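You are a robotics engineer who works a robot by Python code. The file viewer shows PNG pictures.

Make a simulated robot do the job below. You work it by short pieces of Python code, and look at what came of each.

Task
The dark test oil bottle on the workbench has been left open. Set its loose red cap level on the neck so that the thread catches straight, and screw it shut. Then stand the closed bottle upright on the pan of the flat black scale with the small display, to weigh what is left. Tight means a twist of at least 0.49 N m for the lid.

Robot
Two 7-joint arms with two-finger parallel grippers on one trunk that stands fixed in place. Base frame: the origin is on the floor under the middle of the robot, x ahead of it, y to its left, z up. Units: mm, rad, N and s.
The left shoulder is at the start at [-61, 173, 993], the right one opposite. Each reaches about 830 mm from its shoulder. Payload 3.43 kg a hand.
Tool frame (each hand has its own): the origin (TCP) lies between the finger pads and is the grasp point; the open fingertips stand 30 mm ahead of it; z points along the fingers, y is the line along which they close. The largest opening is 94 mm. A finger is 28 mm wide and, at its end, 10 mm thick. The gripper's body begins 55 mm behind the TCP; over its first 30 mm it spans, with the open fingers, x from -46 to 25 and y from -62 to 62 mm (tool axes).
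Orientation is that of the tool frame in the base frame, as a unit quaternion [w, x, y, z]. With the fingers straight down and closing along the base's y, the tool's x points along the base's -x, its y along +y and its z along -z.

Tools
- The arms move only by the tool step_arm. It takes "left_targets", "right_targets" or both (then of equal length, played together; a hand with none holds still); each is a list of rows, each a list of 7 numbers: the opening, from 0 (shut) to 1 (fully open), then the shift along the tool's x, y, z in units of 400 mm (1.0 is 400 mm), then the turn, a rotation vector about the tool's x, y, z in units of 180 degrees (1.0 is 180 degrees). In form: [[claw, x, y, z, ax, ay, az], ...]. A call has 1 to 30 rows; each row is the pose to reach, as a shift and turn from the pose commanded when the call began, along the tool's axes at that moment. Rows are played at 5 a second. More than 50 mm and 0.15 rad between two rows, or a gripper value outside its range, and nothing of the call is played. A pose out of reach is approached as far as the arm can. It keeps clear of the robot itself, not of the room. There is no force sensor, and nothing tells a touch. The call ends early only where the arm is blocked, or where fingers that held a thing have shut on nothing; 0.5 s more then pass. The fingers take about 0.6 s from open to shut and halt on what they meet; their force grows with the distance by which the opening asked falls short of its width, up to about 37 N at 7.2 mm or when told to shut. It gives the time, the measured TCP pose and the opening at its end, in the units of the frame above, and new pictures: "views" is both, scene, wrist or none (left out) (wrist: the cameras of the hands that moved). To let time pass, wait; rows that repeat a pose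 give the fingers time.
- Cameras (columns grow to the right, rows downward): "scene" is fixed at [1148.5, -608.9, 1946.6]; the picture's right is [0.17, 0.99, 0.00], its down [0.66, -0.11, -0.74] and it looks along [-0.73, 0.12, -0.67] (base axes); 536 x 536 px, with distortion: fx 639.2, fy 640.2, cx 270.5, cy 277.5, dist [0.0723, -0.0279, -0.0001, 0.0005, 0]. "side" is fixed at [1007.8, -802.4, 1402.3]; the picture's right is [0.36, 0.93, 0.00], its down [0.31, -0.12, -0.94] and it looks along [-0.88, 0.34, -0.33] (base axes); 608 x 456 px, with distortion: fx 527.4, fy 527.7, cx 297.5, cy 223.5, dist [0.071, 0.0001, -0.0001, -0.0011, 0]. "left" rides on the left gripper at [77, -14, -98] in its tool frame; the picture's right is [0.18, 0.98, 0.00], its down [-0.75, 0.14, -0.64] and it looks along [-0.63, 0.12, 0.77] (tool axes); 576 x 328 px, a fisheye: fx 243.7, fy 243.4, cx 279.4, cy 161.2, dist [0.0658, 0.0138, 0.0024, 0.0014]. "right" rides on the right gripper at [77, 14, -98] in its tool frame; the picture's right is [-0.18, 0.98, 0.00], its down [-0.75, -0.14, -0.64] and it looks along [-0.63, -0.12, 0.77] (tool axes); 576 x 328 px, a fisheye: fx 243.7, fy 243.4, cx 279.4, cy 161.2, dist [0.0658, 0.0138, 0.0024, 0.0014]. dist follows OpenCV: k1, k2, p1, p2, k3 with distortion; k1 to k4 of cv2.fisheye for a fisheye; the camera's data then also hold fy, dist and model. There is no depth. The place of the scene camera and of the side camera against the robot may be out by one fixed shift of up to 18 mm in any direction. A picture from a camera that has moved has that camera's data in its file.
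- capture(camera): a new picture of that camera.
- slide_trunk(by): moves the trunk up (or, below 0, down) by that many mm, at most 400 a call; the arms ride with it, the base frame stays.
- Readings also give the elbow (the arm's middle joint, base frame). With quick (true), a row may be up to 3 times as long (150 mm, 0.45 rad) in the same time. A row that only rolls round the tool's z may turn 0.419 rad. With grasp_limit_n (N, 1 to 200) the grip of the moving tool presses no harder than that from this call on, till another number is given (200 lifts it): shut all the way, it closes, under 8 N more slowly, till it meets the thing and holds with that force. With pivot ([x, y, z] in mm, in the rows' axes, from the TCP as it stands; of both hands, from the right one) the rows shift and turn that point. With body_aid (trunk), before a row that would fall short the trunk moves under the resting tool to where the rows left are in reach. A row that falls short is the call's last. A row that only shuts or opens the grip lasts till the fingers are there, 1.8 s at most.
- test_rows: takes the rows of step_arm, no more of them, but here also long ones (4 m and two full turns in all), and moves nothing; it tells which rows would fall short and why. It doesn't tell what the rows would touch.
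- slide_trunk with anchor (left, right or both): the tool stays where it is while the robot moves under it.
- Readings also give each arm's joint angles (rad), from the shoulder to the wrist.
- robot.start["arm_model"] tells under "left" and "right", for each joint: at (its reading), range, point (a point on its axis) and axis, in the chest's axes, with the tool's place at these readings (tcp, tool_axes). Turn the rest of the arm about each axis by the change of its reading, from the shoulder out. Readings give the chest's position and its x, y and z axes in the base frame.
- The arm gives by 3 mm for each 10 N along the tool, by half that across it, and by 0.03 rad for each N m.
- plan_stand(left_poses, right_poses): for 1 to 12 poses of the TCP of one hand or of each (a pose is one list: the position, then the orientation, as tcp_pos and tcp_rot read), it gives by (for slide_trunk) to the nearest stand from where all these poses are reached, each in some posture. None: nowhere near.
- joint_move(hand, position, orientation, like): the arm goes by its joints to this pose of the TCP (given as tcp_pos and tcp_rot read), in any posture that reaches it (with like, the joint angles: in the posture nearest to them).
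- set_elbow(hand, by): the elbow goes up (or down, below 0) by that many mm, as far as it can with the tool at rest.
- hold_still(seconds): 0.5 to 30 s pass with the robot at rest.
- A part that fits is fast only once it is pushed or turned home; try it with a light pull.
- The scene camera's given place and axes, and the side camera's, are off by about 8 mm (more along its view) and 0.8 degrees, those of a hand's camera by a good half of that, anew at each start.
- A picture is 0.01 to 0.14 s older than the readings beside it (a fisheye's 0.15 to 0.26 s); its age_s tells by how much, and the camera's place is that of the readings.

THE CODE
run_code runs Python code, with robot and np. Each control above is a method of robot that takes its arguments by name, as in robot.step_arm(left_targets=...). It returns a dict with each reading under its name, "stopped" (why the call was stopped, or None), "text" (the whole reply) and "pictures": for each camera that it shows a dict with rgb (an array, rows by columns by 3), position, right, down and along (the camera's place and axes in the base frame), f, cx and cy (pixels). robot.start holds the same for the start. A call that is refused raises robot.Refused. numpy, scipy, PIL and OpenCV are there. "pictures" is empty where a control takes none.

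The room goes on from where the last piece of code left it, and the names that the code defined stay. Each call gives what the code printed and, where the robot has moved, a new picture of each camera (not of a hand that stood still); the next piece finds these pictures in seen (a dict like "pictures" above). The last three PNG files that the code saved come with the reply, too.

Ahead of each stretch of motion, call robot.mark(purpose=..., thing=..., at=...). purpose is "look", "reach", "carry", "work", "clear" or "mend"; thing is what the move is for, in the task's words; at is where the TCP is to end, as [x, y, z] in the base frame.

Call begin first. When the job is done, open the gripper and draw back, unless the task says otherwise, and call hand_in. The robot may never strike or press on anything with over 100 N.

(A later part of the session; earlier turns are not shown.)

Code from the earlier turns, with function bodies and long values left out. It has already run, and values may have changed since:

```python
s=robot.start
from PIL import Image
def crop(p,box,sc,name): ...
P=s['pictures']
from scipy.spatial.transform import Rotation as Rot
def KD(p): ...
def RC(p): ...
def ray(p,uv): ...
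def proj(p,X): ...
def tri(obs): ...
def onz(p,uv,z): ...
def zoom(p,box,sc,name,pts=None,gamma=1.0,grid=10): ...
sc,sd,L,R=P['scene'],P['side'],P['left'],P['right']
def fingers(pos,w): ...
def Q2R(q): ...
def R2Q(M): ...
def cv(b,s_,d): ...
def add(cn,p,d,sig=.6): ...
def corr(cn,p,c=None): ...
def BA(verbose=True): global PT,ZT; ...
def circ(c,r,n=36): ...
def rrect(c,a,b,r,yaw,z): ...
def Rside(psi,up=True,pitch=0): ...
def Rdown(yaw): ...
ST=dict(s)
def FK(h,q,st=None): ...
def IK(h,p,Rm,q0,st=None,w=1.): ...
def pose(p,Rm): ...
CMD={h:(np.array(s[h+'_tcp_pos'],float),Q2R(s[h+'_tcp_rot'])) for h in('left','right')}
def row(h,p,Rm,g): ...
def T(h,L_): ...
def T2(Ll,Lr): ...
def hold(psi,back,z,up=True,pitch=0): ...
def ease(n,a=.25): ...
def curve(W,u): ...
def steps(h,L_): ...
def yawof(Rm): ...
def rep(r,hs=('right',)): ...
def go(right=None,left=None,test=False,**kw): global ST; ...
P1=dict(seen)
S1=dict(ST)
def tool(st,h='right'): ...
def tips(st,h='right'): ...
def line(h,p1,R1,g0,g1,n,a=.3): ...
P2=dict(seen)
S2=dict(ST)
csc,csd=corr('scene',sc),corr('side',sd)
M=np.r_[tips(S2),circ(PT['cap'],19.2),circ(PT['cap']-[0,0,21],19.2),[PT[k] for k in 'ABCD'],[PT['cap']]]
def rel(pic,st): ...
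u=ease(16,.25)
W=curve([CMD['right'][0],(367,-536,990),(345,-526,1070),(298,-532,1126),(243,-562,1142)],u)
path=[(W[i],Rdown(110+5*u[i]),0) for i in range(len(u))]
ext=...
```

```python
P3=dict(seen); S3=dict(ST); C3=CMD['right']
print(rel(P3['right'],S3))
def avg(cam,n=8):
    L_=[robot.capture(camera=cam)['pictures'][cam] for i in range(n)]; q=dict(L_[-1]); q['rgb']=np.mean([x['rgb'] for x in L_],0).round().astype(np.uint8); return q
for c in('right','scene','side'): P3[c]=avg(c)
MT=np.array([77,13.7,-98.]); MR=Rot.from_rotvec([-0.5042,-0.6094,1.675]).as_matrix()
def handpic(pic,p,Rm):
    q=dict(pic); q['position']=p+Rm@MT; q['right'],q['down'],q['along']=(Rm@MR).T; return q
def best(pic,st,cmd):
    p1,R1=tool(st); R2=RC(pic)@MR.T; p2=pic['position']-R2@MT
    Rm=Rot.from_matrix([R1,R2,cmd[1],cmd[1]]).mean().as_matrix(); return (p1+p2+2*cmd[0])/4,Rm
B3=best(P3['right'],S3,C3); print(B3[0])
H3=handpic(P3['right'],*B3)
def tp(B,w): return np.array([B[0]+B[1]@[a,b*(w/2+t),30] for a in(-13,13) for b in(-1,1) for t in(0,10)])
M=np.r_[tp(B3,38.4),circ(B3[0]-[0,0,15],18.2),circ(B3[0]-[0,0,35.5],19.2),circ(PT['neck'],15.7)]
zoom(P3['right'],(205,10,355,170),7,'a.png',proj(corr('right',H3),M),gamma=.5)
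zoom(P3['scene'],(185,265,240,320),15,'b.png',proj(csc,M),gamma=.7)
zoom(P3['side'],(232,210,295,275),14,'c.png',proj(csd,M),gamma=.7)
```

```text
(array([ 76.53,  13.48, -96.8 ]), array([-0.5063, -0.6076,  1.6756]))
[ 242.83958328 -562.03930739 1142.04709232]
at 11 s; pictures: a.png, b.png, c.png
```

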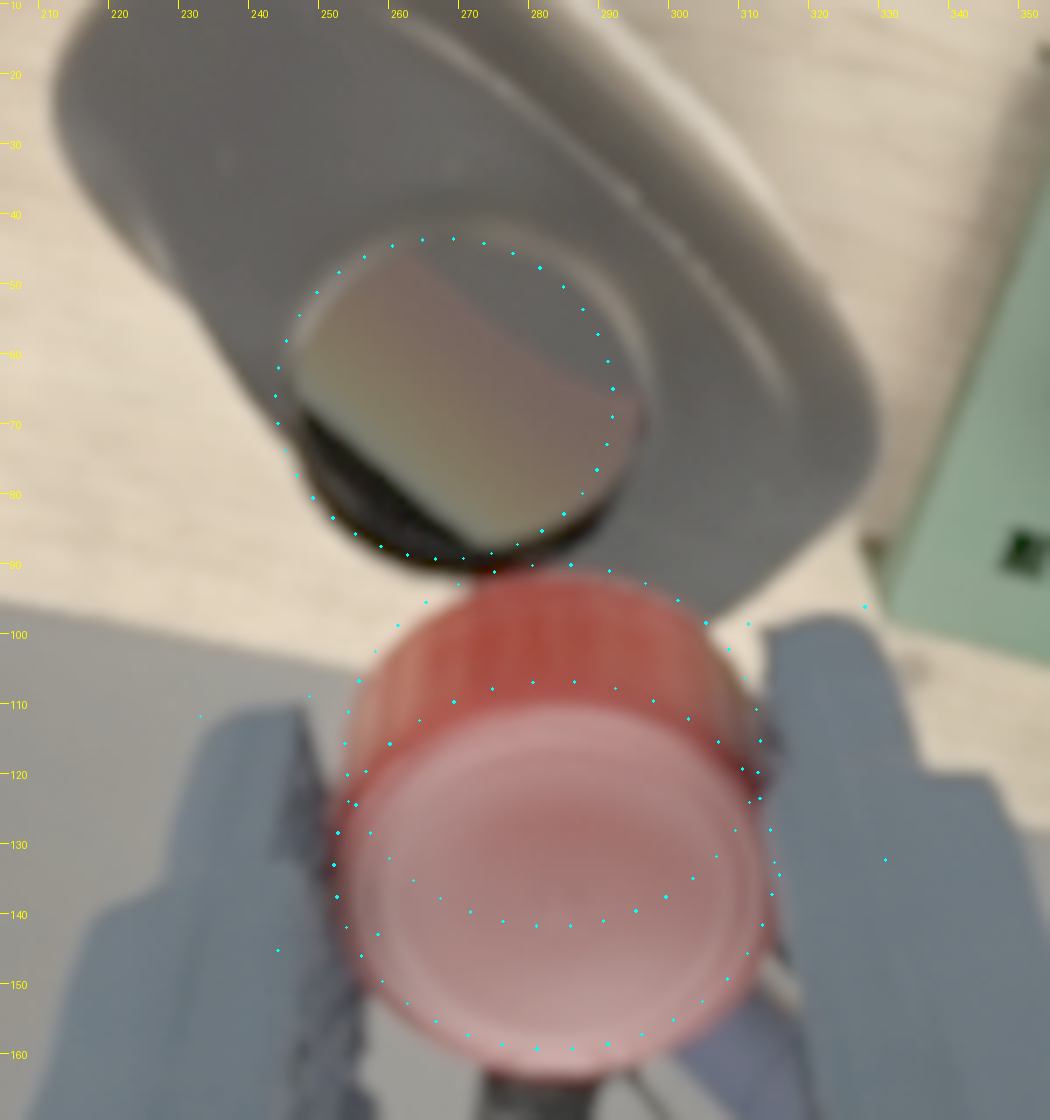

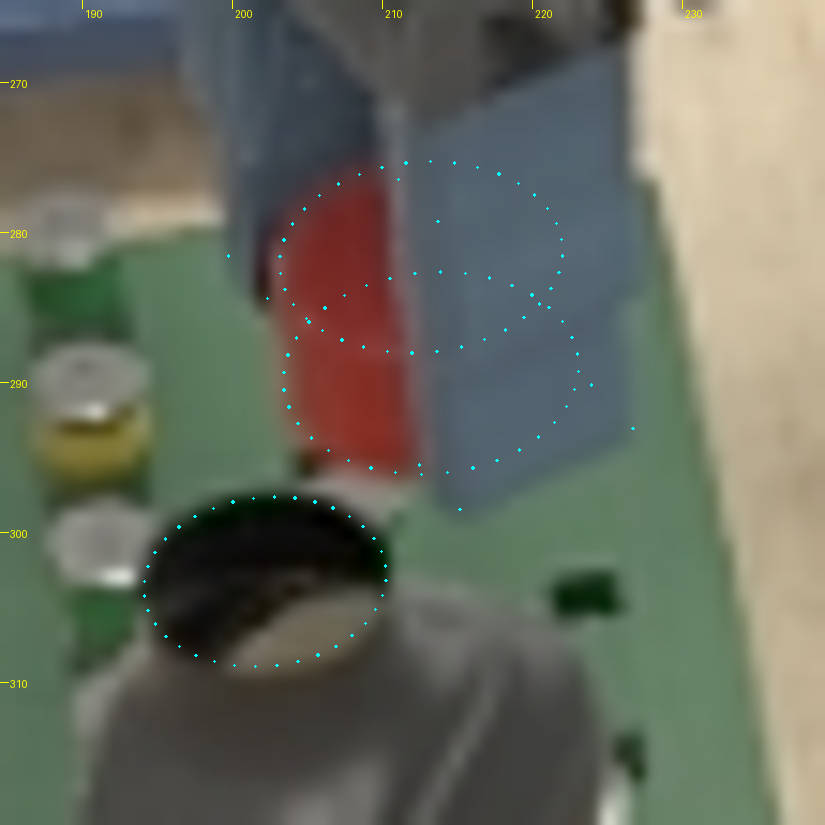

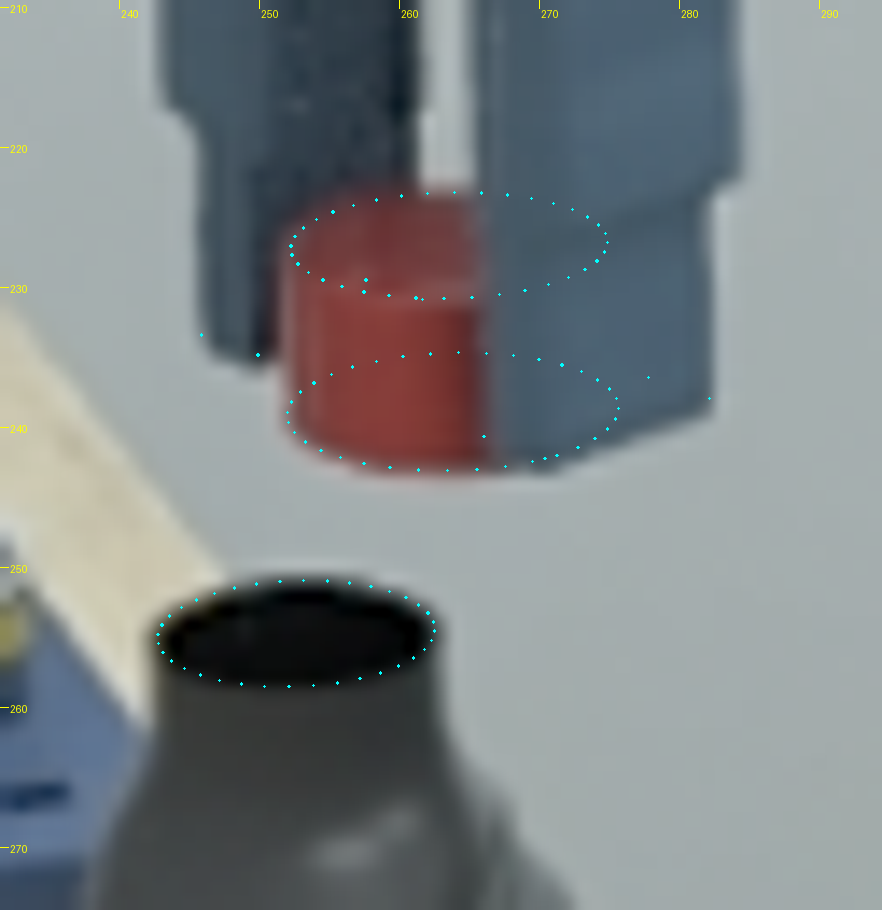

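```python
u=ease(6,.3)
W=curve([CMD['right'][0],(252,-577,1137),(257.6,-586.5,1127.5)],u)
path=[(W[i],Rdown(115+4*u[i]),0) for i in range(len(u))]
if go(right=path+[(np.array([257.6,-586.5,1108]),Rdown(119),0)],test=True):
    r=go(right=path)
    P4={c:avg(c,5) for c in('right','scene','side')}; S4=dict(ST)
    B4=best(P4['right'],S4,CMD['right']); print(B4[0]); H4=handpic(P4['right'],*B4)
    NK=np.array([257.6,-586.5,1087.7])
    M=np.r_[tp(B4,38.4),circ(B4[0]-[0,0,15],18.2),circ(B4[0]-[0,0,35.5],19.2),circ(NK,16.3)]
    zoom(P4['right'],(205,10,355,170),7,'a.png',proj(corr('right',H4),M),gamma=.5)
    zoom(P4['scene'],(175,270,230,325),15,'b.png',proj(csc,M),gamma=.7)
    zoom(P4['side'],(222,215,285,280),14,'c.png',proj(csd,M),gamma=.7)
```

```text
[array([19.5  ,  0.017])]
every row is in reach
right pos [ 254.5 -583.3 1136.5] err [-3.1  3.2  9. ] roterr(base) [-0.0041 -0.0069 -0.0032] w 38.4 q [0.834, 0.487, 0.283, 0.283, -0.361, 2.018, -2.925]
t 12.3 stopped None chest [-91.8, 0.6, 997.7]
[ 256.03901249 -585.07026379 1132.11104549]
at 12 s; pictures: scene, right, side, a.png, b.png, c.png
```

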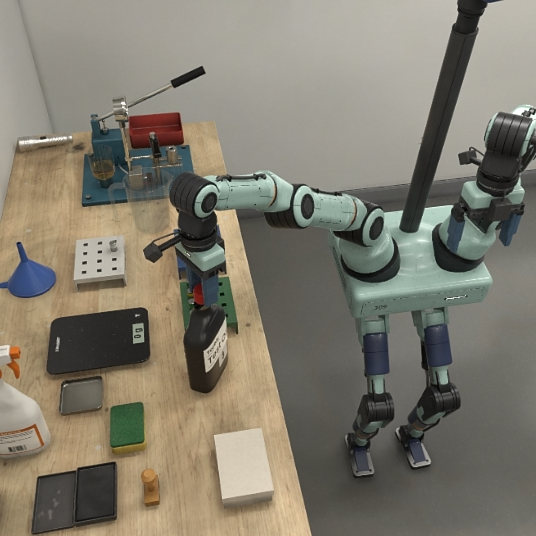

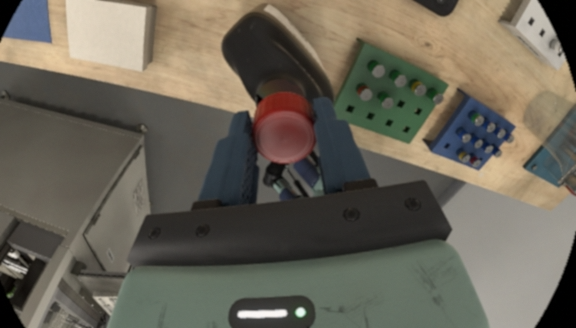

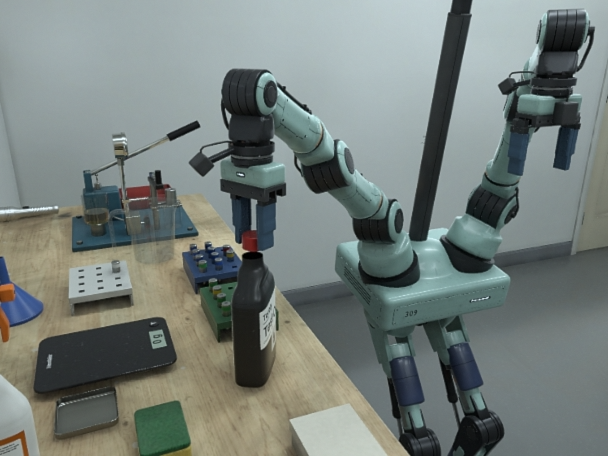

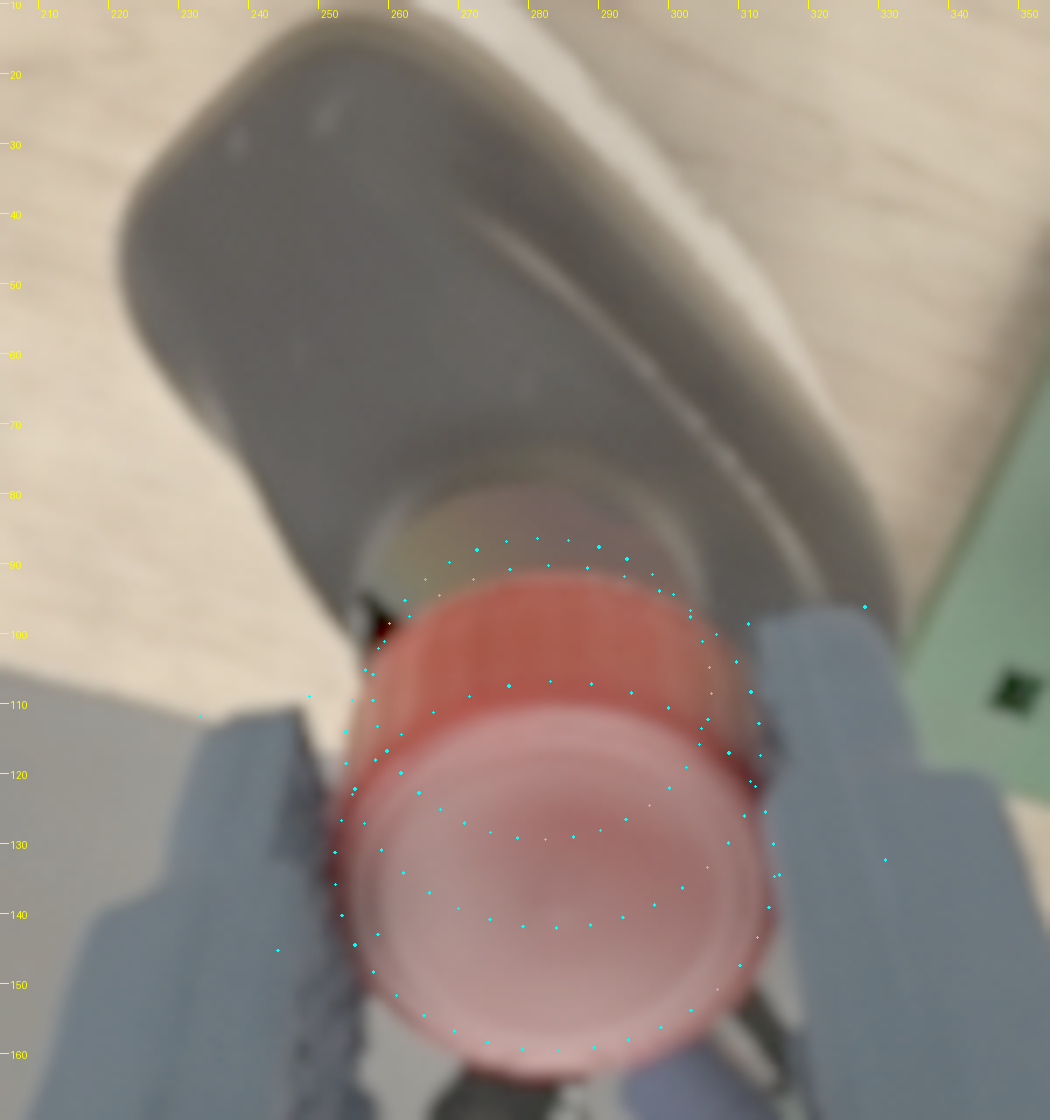

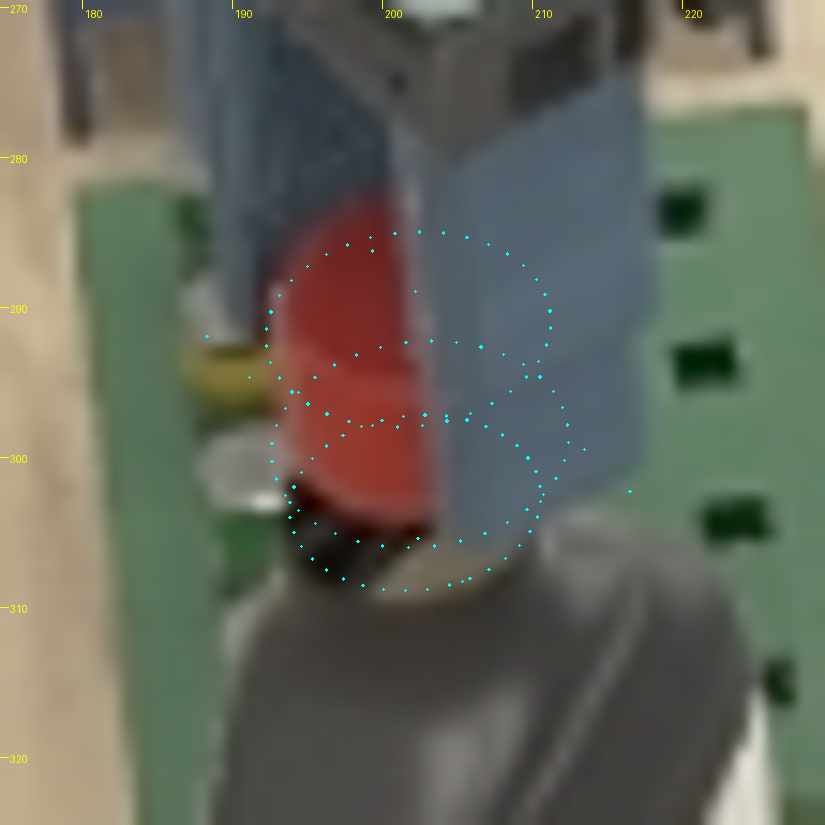

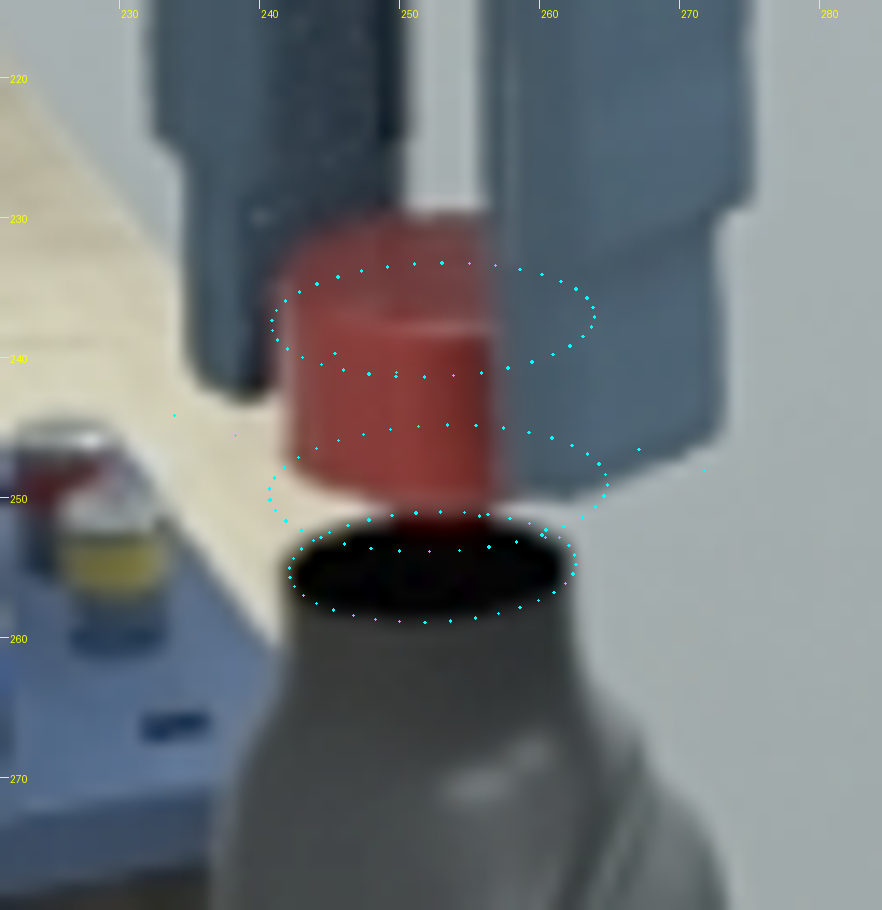

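```python
print(r['text']); print(W.round(1)); print(r.keys())
R2=RC(P4['right'])@MR.T; print(P4['right']['position']-R2@MT)
for S_ in(s,S1,S2,S3,S4): print(FK('right',S_['right_joint angles'],S_)[0].round(1),S_['right_tcp_pos'],S_['chest position'],S_['chest axes'])
for dz in(0,2,4,6,8):
    print(dz,robot.test_rows(right_targets=[[0,0,0,-dz/400,0,0,0]])['text'][:150])
```

```text
clock: 12.3
left_tcp_pos: [291.3, -55.2, 1215.1]
left_tcp_rot: [0.001, 0.0, 1.0, 0.0]
left_width: 93.8
left_joint angles: [-1.107, 0.55, -0.391, 0.792, -0.169, 1.957, 0.675]
left_elbow: [83.7, 103.7, 1272.8]
right_tcp_pos: [254.5, -583.3, 1136.5]
right_tcp_rot: [0.0, 0.861, -0.509, 0.004]
right_width: 38.4
right_joint angles: [0.834, 0.487, 0.283, 0.283, -0.361, 2.018, -2.925]
right_elbow: [99.6, -384.5, 1182.4]
right joints allow a turn about the tool's z of: [5.934, 0.0]
trunk travel left (down, up): [-271.0, 65.0]
chest position: [-91.8, 0.6, 997.7]
chest axes: [[0.9887, -0.0002, -0.1496], [0.0, 1.0, -0.0015], [0.1496, 0.0015, 0.9887]]
[[ 244.2 -564.  1141.8]
 [ 247.5 -569.5 1140.4]
 [ 251.2 -575.7 1137.7]
 [ 254.5 -581.2 1133.9]
 [ 256.9 -585.2 1129.2]
 [ 257.6 -586.5 1127.5]]
dict_keys(['stopped', 'text', 'clock', 'left_tcp_pos', 'left_tcp_rot', 'left_width', 'left_joint angles', 'left_elbow', 'right_tcp_pos', 'right_tcp_rot', 'right_width', 'right_joint angles', 'right_elbow', "right joints allow a turn about the tool's z of", 'trunk travel left (down, up)', 'chest position', 'chest axes', 'pictures'])
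[ 254.45604996 -583.98105517 1136.94418197]
[ 205.6 -298.9 1245.3] [206.2, -298.7, 1243.7] [-91.9, 0.1, 998.8] [[0.9886, 0.0, -0.1506], [0.0, 1.0, 0.0], [0.1506, 0.0, 0.9886]]
[ 367.6 -537.7  976.2] [369.1, -537.6, 974.5] [-91.9, 0.1, 998.8] [[0.9886, 0.0, -0.1505], [0.0, 1.0, 0.0], [0.1505, 0.0, 0.9886]]
[ 368.8 -539.3  915.3] [369.0, -541.0, 913.0] [-91.9, 0.1, 998.8] [[0.9886, 0.0, -0.1506], [0.0, 1.0, 0.0], [0.1506, 0.0, 0.9886]]
[ 242.9 -562.  1143.5] [242.8, -562.3, 1142.7] [-91.8, -0.0, 998.8] [[0.9886, 0.0, -0.1506], [0.0, 1.0, 0.0001], [0.1506, -0.0001, 0.9886]]
[ 255.  -583.8 1137. ] [254.5, -583.3, 1136.5] [-91.8, 0.6, 997.7] [[0.9887, -0.0002, -0.1496], [0.0, 1.0, -0.0015], [0.1496, 0.0015, 0.9887]]
0 every row is in reach
2 every row is in reach
4 every row is in reach
6 every row is in reach
8 right hand would fall short: row 1 (row 1: joint 6 at its end (1 is at the shoulder); short by 6.0 mm and 0.0 rad; the last pose is in reach with the
at 12 s; pictures: scene, side
```

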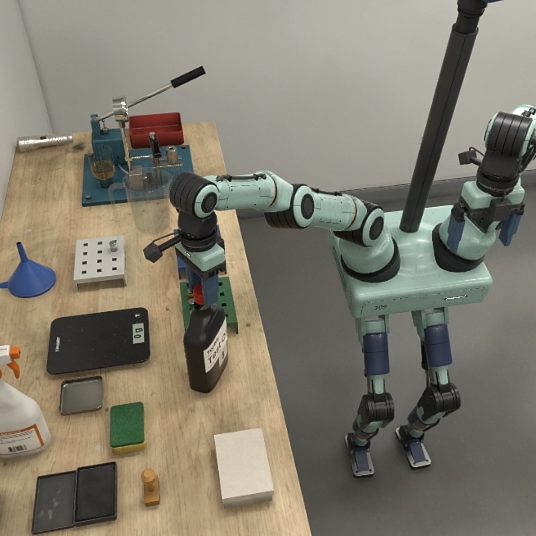

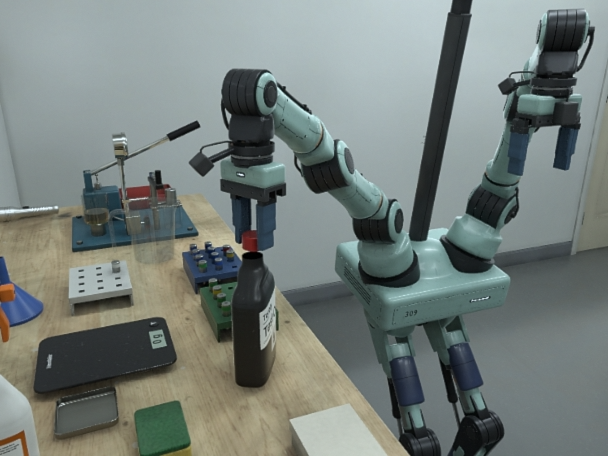

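```python
def strip(pics,box,sc_,name,lo=0,hi=255):
    ims=[]
    for p in pics:
        a=np.clip((p['rgb'].astype(float)-lo)/(hi-lo),0,1); im=Image.fromarray((a*255).astype(np.uint8)).crop(box); ims.append(np.array(im.resize((im.width*sc_,im.height*sc_),Image.BICUBIC)))
    Image.fromarray(np.hstack(ims)).save(name)
P5={c:avg(c,10) for c in('right','scene','side','left')}
strip([P['side'],P3['side'],P5['side']],(230,222,280,275),9,'a.png',90,210)
def dif(a,b): 
    a=a['rgb'].astype(float);b=b['rgb'].astype(float); return {'rgb':np.clip(128+3*(a*np.median(b)/np.median(a)-b),0,255)}
strip([dif(P5['side'],P3['side']),dif(P3['side'],P['side'])],(215,215,300,400),5,'b.png')
zoom(P5['left'],(0,0,200,200),4,'c.png')
R2=RC(P5['right'])@MR.T; print(P5['right']['position']-R2@MT)
```

```text
[ 254.45604996 -583.98105517 1136.94418197]
at 12 s; pictures: a.png, b.png, c.png
```

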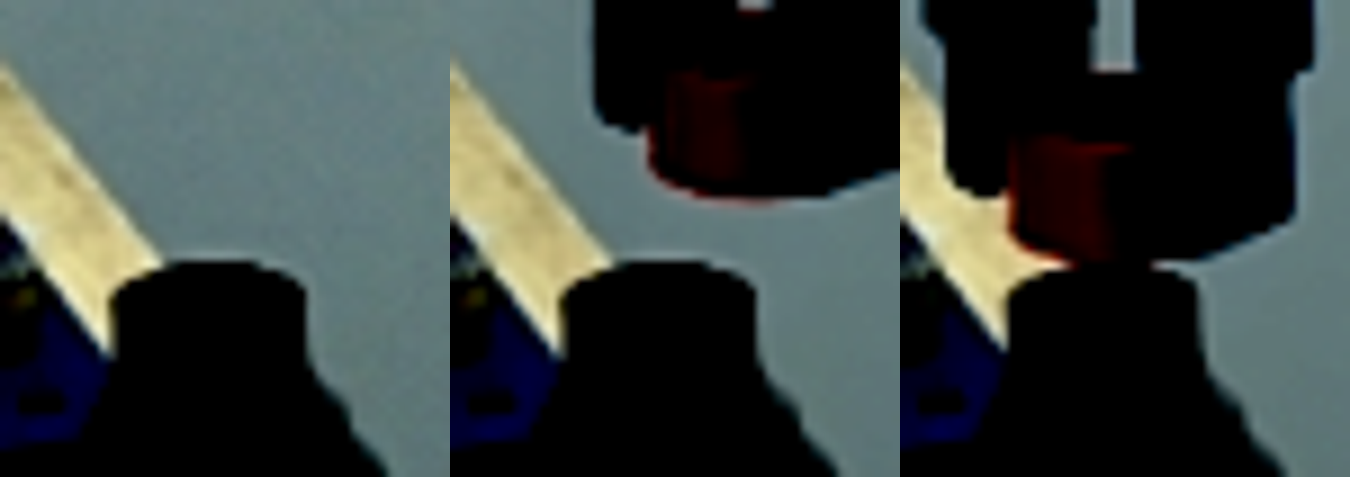

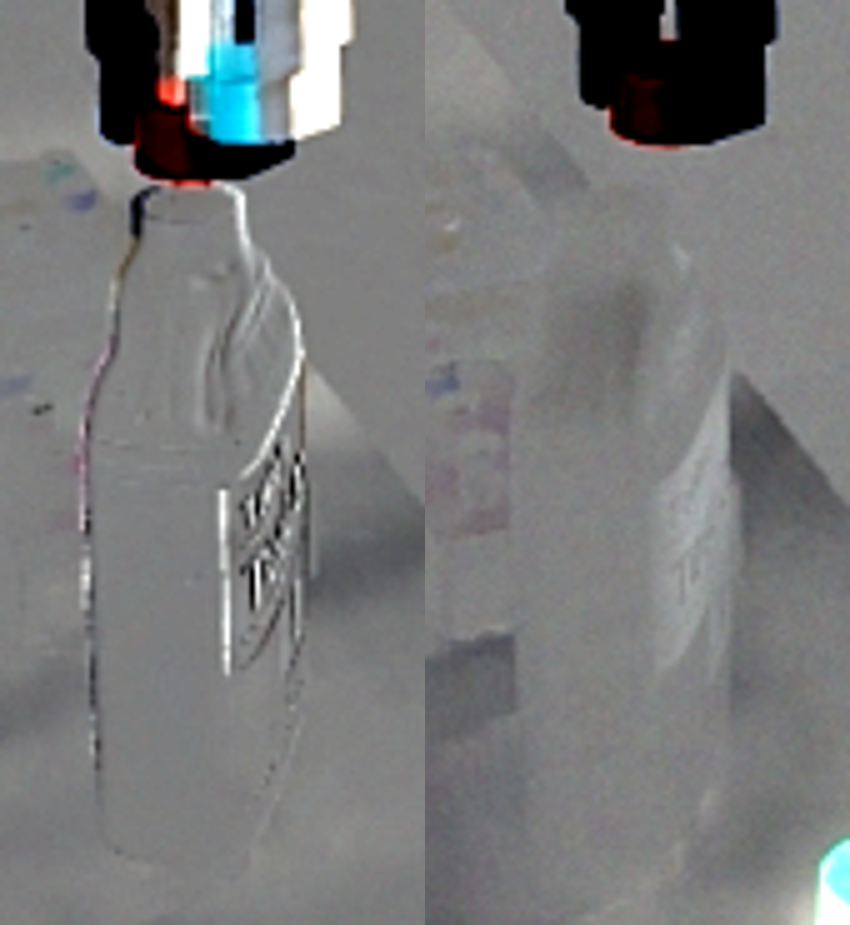

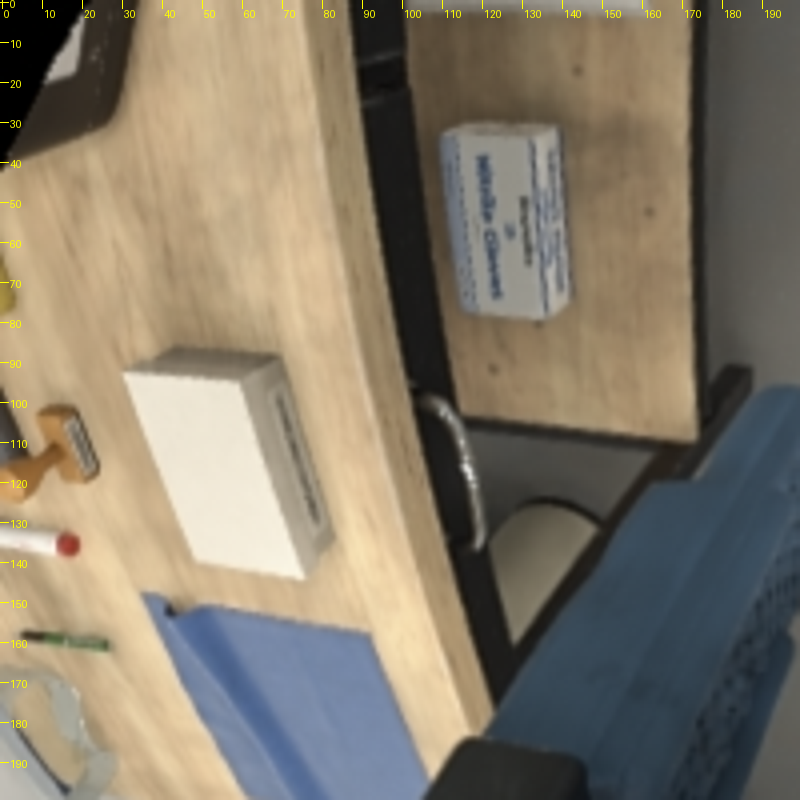

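```python
import re
def short(t):
    if t.startswith('every'): return 'ok'
    a=re.search(r'short by ([\d.]+) mm',t); b=re.search(r'trunk moved by (-?[\d.]+)',t)
    return (a.group(1) if a else '?')+('/T'+b.group(1) if b else '/post' if 'another posture' in t else '/-')
print([(z,short(T('right',[((257.6,-586.5,z),Rdown(115))]))) for z in range(1130,1185,4)])
sh=FK('left',s['left_joint angles'],s)[2][1]; print(sh)
for az,el in((0,30),(0,45),(0,60),(90,45)):
    Rm=Rside(az,False,-el)
    print(az,el,[(d,short(T('left',[((300,200,1300),Rside(az,False,20)),(sh+d*Rm[:,2],Rm)]))) for d in range(820,885,5)])
```

```text
[(1130, 'ok'), (1134, '5.0/T50.0'), (1138, '9.0/T50.0'), (1142, '13.0/T50.0'), (1146, '18.0/T50.0'), (1150, '21.0/T50.0'), (1154, '25.0/T50.0'), (1158, '30.0/T50.0'), (1162, '33.0/T50.0'), (1166, '38.0/T50.0'), (1170, '42.0/T50.0'), (1174, '45.0/T50.0'), (1178, '49.0/T50.0'), (1182, '53.0/T50.0')]
[-62.2419975  173.5        994.28199962]
0 30 [(820, '40.0/post'), (825, '32.0/post'), (830, '32.0/post'), (835, '23.0/T50.0'), (840, '12.0/T50.0'), (845, '17.0/T50.0'), (850, '23.0/T50.0'), (855, '28.0/T50.0'), (860, '33.0/T50.0'), (865, '39.0/T50.0'), (870, '44.0/T50.0'), (875, '51.0/T50.0'), (880, '56.0/T50.0')]
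0 45 [(820, '51.0/post'), (825, '39.0/post'), (830, '30.0/post'), (835, '29.0/T50.0'), (840, '12.0/T50.0'), (845, '18.0/T50.0'), (850, '23.0/T50.0'), (855, '29.0/T50.0'), (860, '34.0/T50.0'), (865, '39.0/T50.0'), (870, '44.0/T50.0'), (875, '51.0/T50.0'), (880, '55.0/T50.0')]
0 60 [(820, '38.0/post'), (825, '37.0/post'), (830, '36.0/post'), (835, '29.0/T50.0'), (840, '13.0/T50.0'), (845, '19.0/T50.0'), (850, '24.0/T50.0'), (855, '30.0/T50.0'), (860, '35.0/T50.0'), (865, '42.0/T50.0'), (870, '50.0/T50.0'), (875, '56.0/T50.0'), (880, '65.0/T50.0')]
90 45 [(820, '435.0/post'), (825, '438.0/post'), (830, '442.0/post'), (835, '445.0/T50.0'), (840, '448.0/T50.0'), (845, '451.0/T50.0'), (850, '455.0/T50.0'), (855, '458.0/T50.0'), (860, '462.0/T50.0'), (865, '465.0/T50.0'), (870, '468.0/-'), (875, '471.0/-'), (880, '475.0/-')]
at 12 s; pictures: scene, side
```

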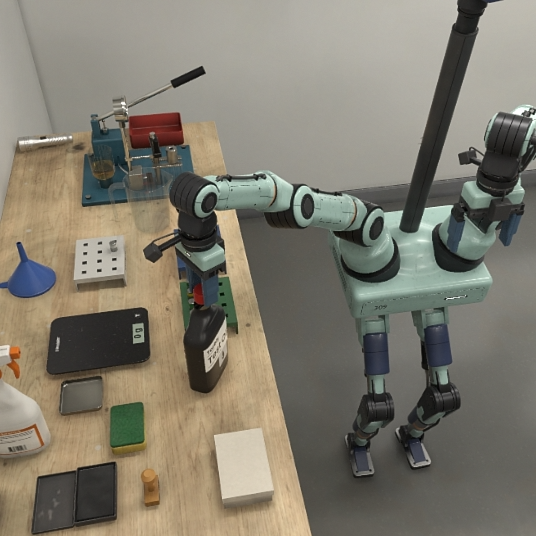

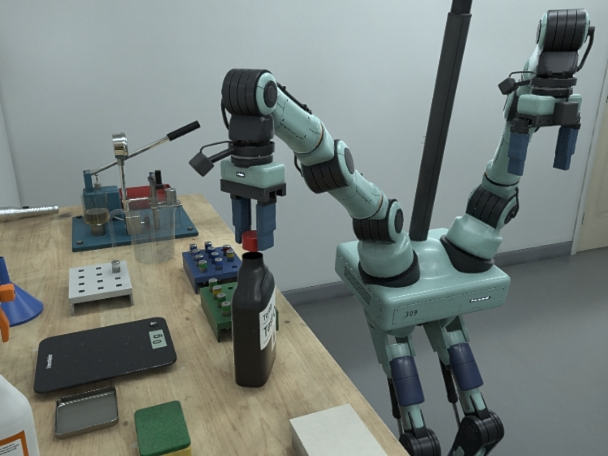

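```python
robot.mark(purpose='mend',thing='red cap',at=[257.6,-586.5,1141.5])
r=robot.slide_trunk(by=14); print(r['text']); ST={**ST,**r}
print(FK('right',ST['right_joint angles'])[0],FK('left',ST['left_joint angles'])[0])
```

```text
clock: 13.3
left_tcp_pos: [290.5, -57.7, 1228.4]
left_tcp_rot: [0.001, 0.0, 1.0, 0.001]
left_width: 93.8
left_joint angles: [-1.025, 0.52, -0.206, 0.841, -0.253, 1.944, 0.738]
left_elbow: [89.9, 113.9, 1292.2]
right_tcp_pos: [257.8, -587.4, 1140.6]
right_tcp_rot: [0.001, 0.861, -0.508, -0.002]
right_width: 38.4
right_joint angles: [0.843, 0.417, 0.182, 0.468, -0.265, 1.916, -2.923]
right_elbow: [87.4, -379.9, 1214.6]
trunk travel left (down, up): [-285.0, 51.0]
chest position: [-85.0, -0.6, 1012.6]
chest axes: [[0.9904, 0.0, -0.1382], [0.0, 1.0, 0.0004], [0.1382, -0.0004, 0.9904]]
[ 258.12631666 -587.45939576 1141.5232909 ] [ 292.21703617  -58.09006235 1228.26240862]
at 13 s; pictures: scene, right, left, side
```

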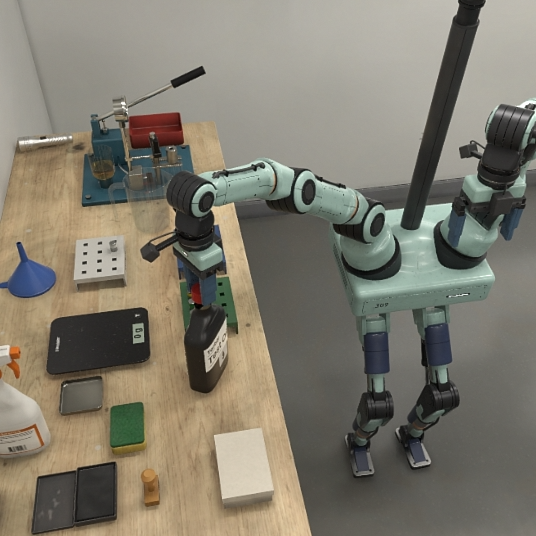

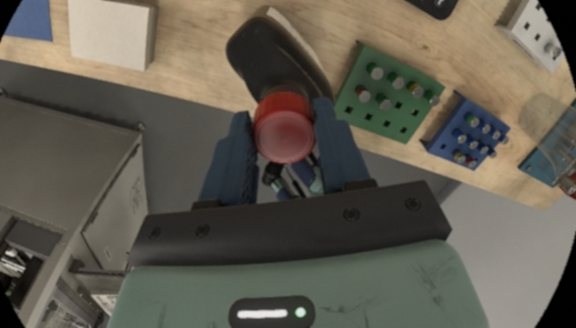

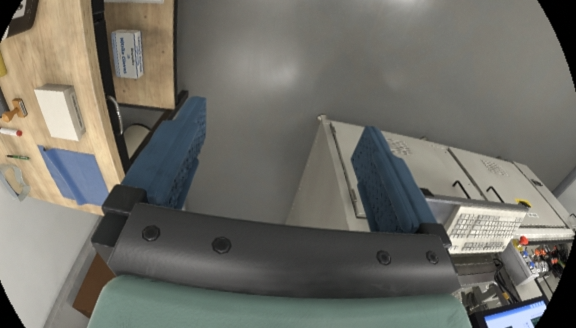

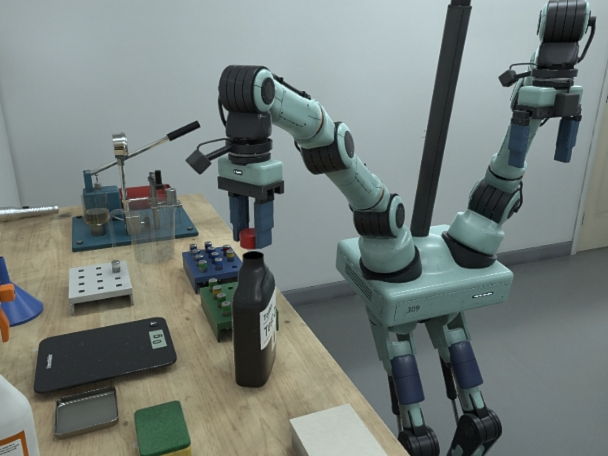

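```python
CMD['right']=(np.array([257.7,-587.0,1141.2]),Rdown(119)); CMD['left']=(np.array([291.6,-57.6,1228.]),Rdown(0))
P6={c:avg(c,8) for c in('right','scene','side')}; S6=dict(ST)
R2=RC(P6['right'])@MR.T; print(P6['right']['position']-R2@MT)
B6=best(P6['right'],S6,CMD['right']); print(B6[0]); H6=handpic(P6['right'],*B6)
M=np.r_[tp(B6,38.4),circ(B6[0]-[0,0,15],18.2),circ(B6[0]-[0,0,35.5],19.2),circ(NK,16.3)]
zoom(P6['right'],(215,50,355,170),8,'a.png',proj(corr('right',H6),M),gamma=.5)
zoom(P6['side'],(222,210,285,275),14,'b.png',proj(csd,M),gamma=.7)
strip([dif(P6['side'],P3['side'])],(215,215,300,400),5,'c.png')
```

```text
[ 255.98458602 -588.01706494 1140.74497132]
[ 257.2961465  -587.35426624 1140.93624283]
at 13 s; pictures: a.png, b.png, c.png
```

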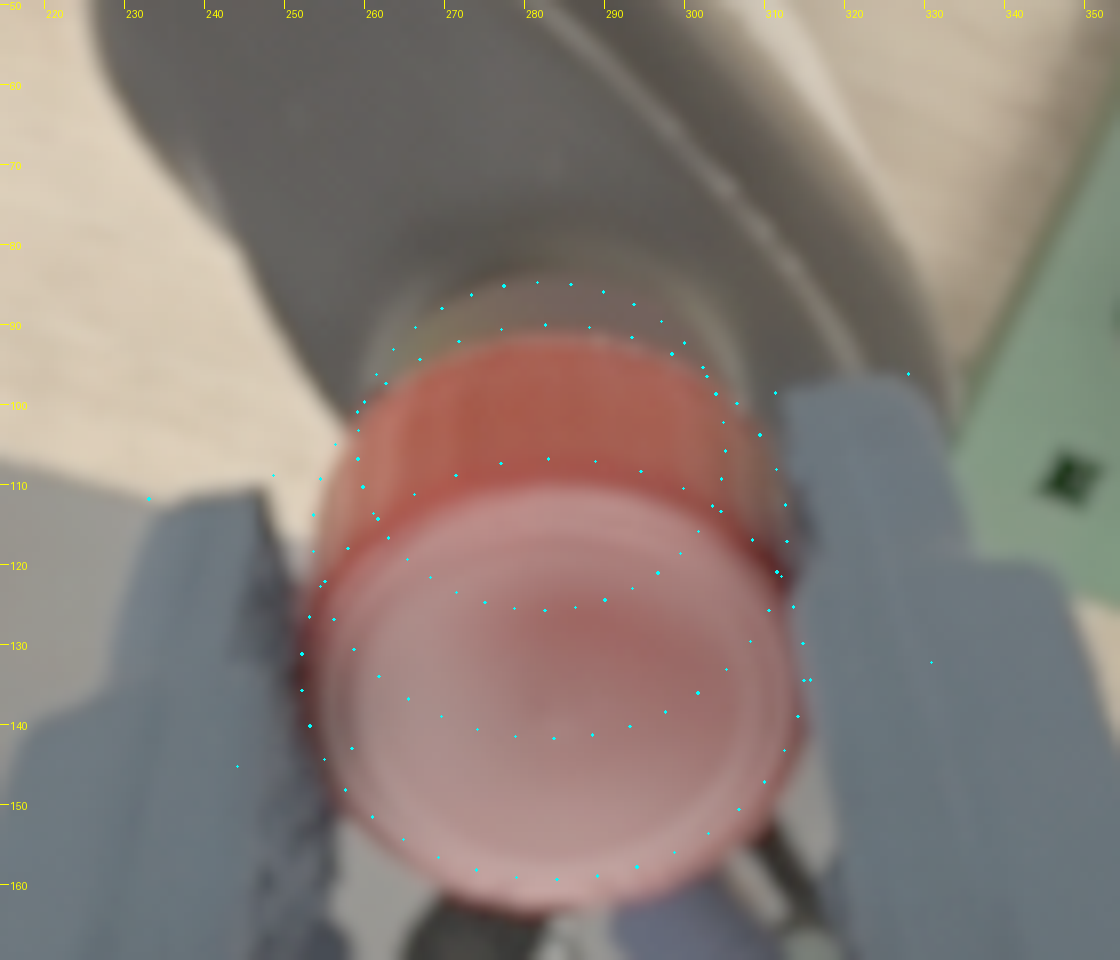

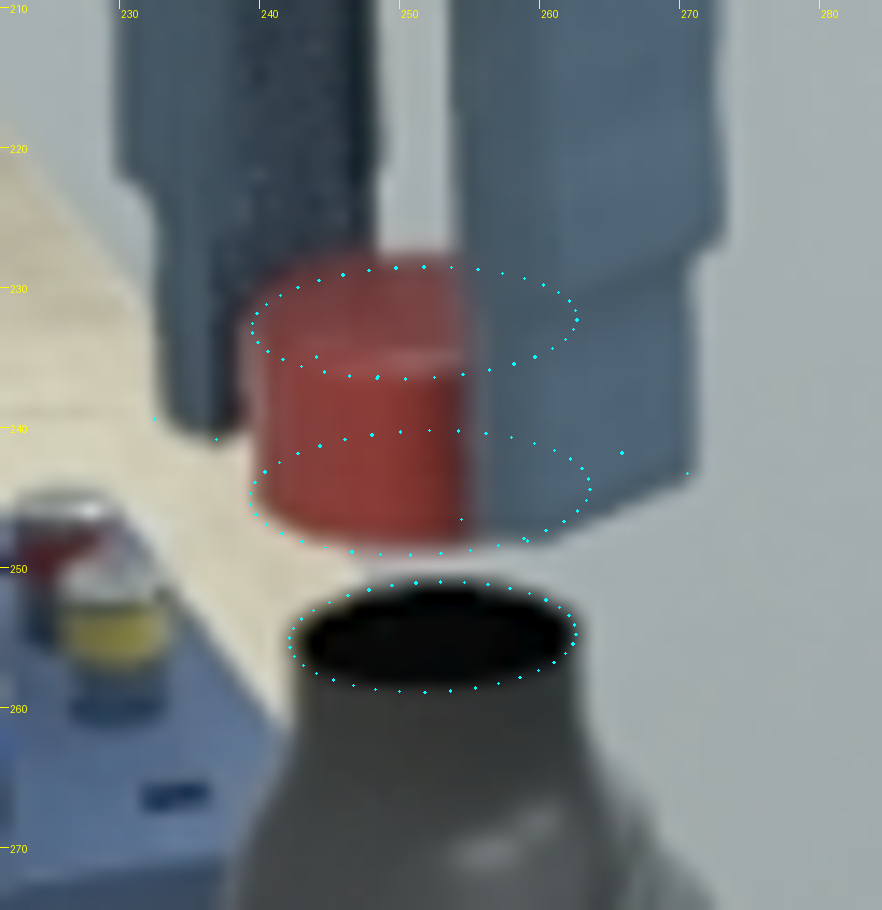

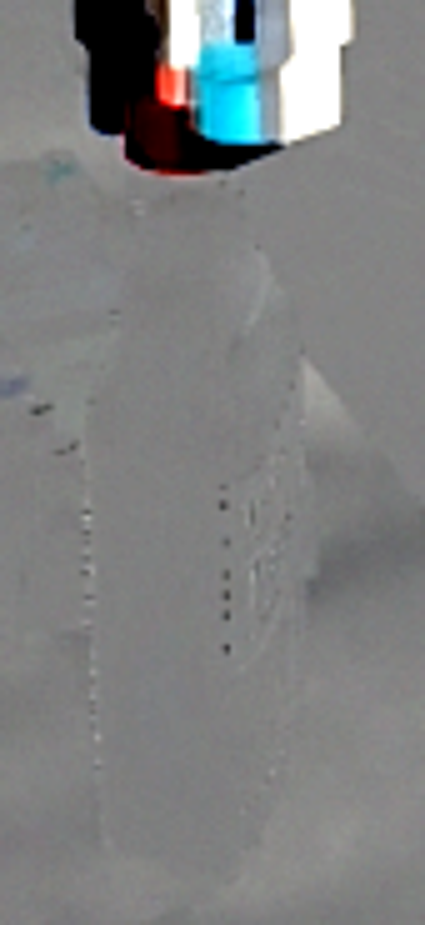

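```python
AX=np.array([257.2,-585.5])
robot.mark(purpose='carry',thing='red cap',at=[257.2,-585.5,1132])
path=[(np.array([*AX,z]),Rdown(119),0) for z in(1140,1138,1136,1134,1132.5)]
r=go(right=path)
def est(r,h='right'):
    a=FK(h,r[h+'_joint angles'])[0]-[0,0,1.2]; o=[a.round(1),r[h+'_tcp_pos']]
    if h=='right':
        pic=robot.capture(camera='right')['pictures']['right']; o.append((pic['position']-RC(pic)@MR.T@MT).round(1))
    print('est',np.array(o).tolist(),'mean err',(np.mean(o,0)-CMD[h][0]).round(1))
est(r)
```

```text
right pos [ 258.3 -584.5 1135.9] err [1.1 1.  3.4] roterr(base) [-0.0085 -0.0066 -0.0014] w 38.4 q [0.866, 0.356, 0.188, 0.607, -0.244, 1.829, -2.908]
t 14.6 stopped None chest [-85.2, -0.2, 1013.2]
est [[257.5, -585.1, 1135.0], [258.3, -584.5, 1135.9], [256.2, -586.3, 1137.2]] mean err [0.1 0.2 3.5]
at 15 s; pictures: scene, right, side
```

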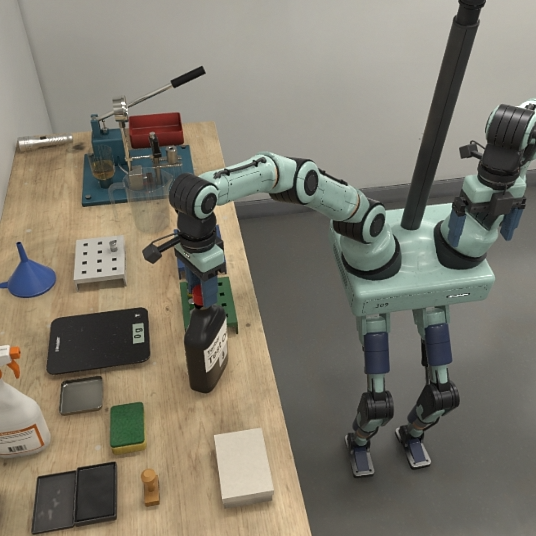

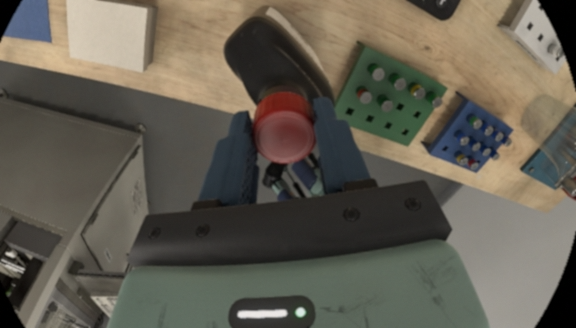

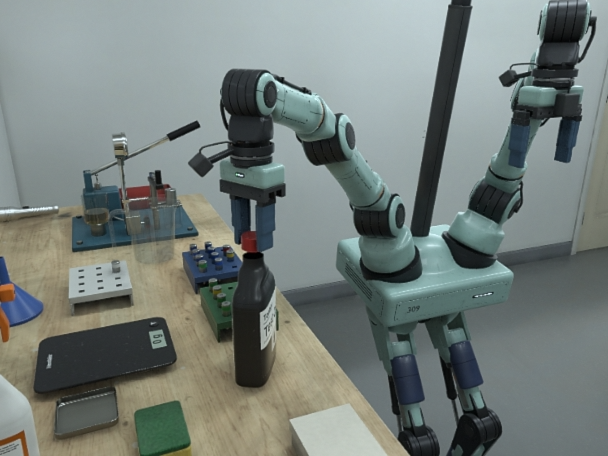

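```python
P7={c:avg(c,8) for c in('right','scene','side')}; S7=dict(ST)
B7=(np.array([257.3,-585.3,1136.]),Rot.from_matrix([tool(ST)[1],RC(P7['right'])@MR.T,FK('right',ST['right_joint angles'])[1]]).mean().as_matrix()); H7=handpic(P7['right'],*B7)
print(Rot.from_matrix(B7[1]@Rdown(119).T).as_rotvec())
NK=np.array([257.2,-585.6,1087.7])
M=np.r_[tp(B7,38.4),circ(B7[0]-[0,0,15],18.2),circ(B7[0]-[0,0,35],19.2),circ(NK,16.3)]
zoom(P7['right'],(215,50,355,170),8,'a.png',proj(corr('right',H7),M),gamma=.5)
zoom(P7['side'],(222,210,285,275),14,'b.png',proj(csd,M),gamma=.7)
zoom(P7['scene'],(175,270,230,325),15,'c.png',proj(csc,M),gamma=.7)
```

```text
[-0.00755402 -0.00642171 -0.0007989 ]
at 15 s; pictures: a.png, b.png, c.png
```

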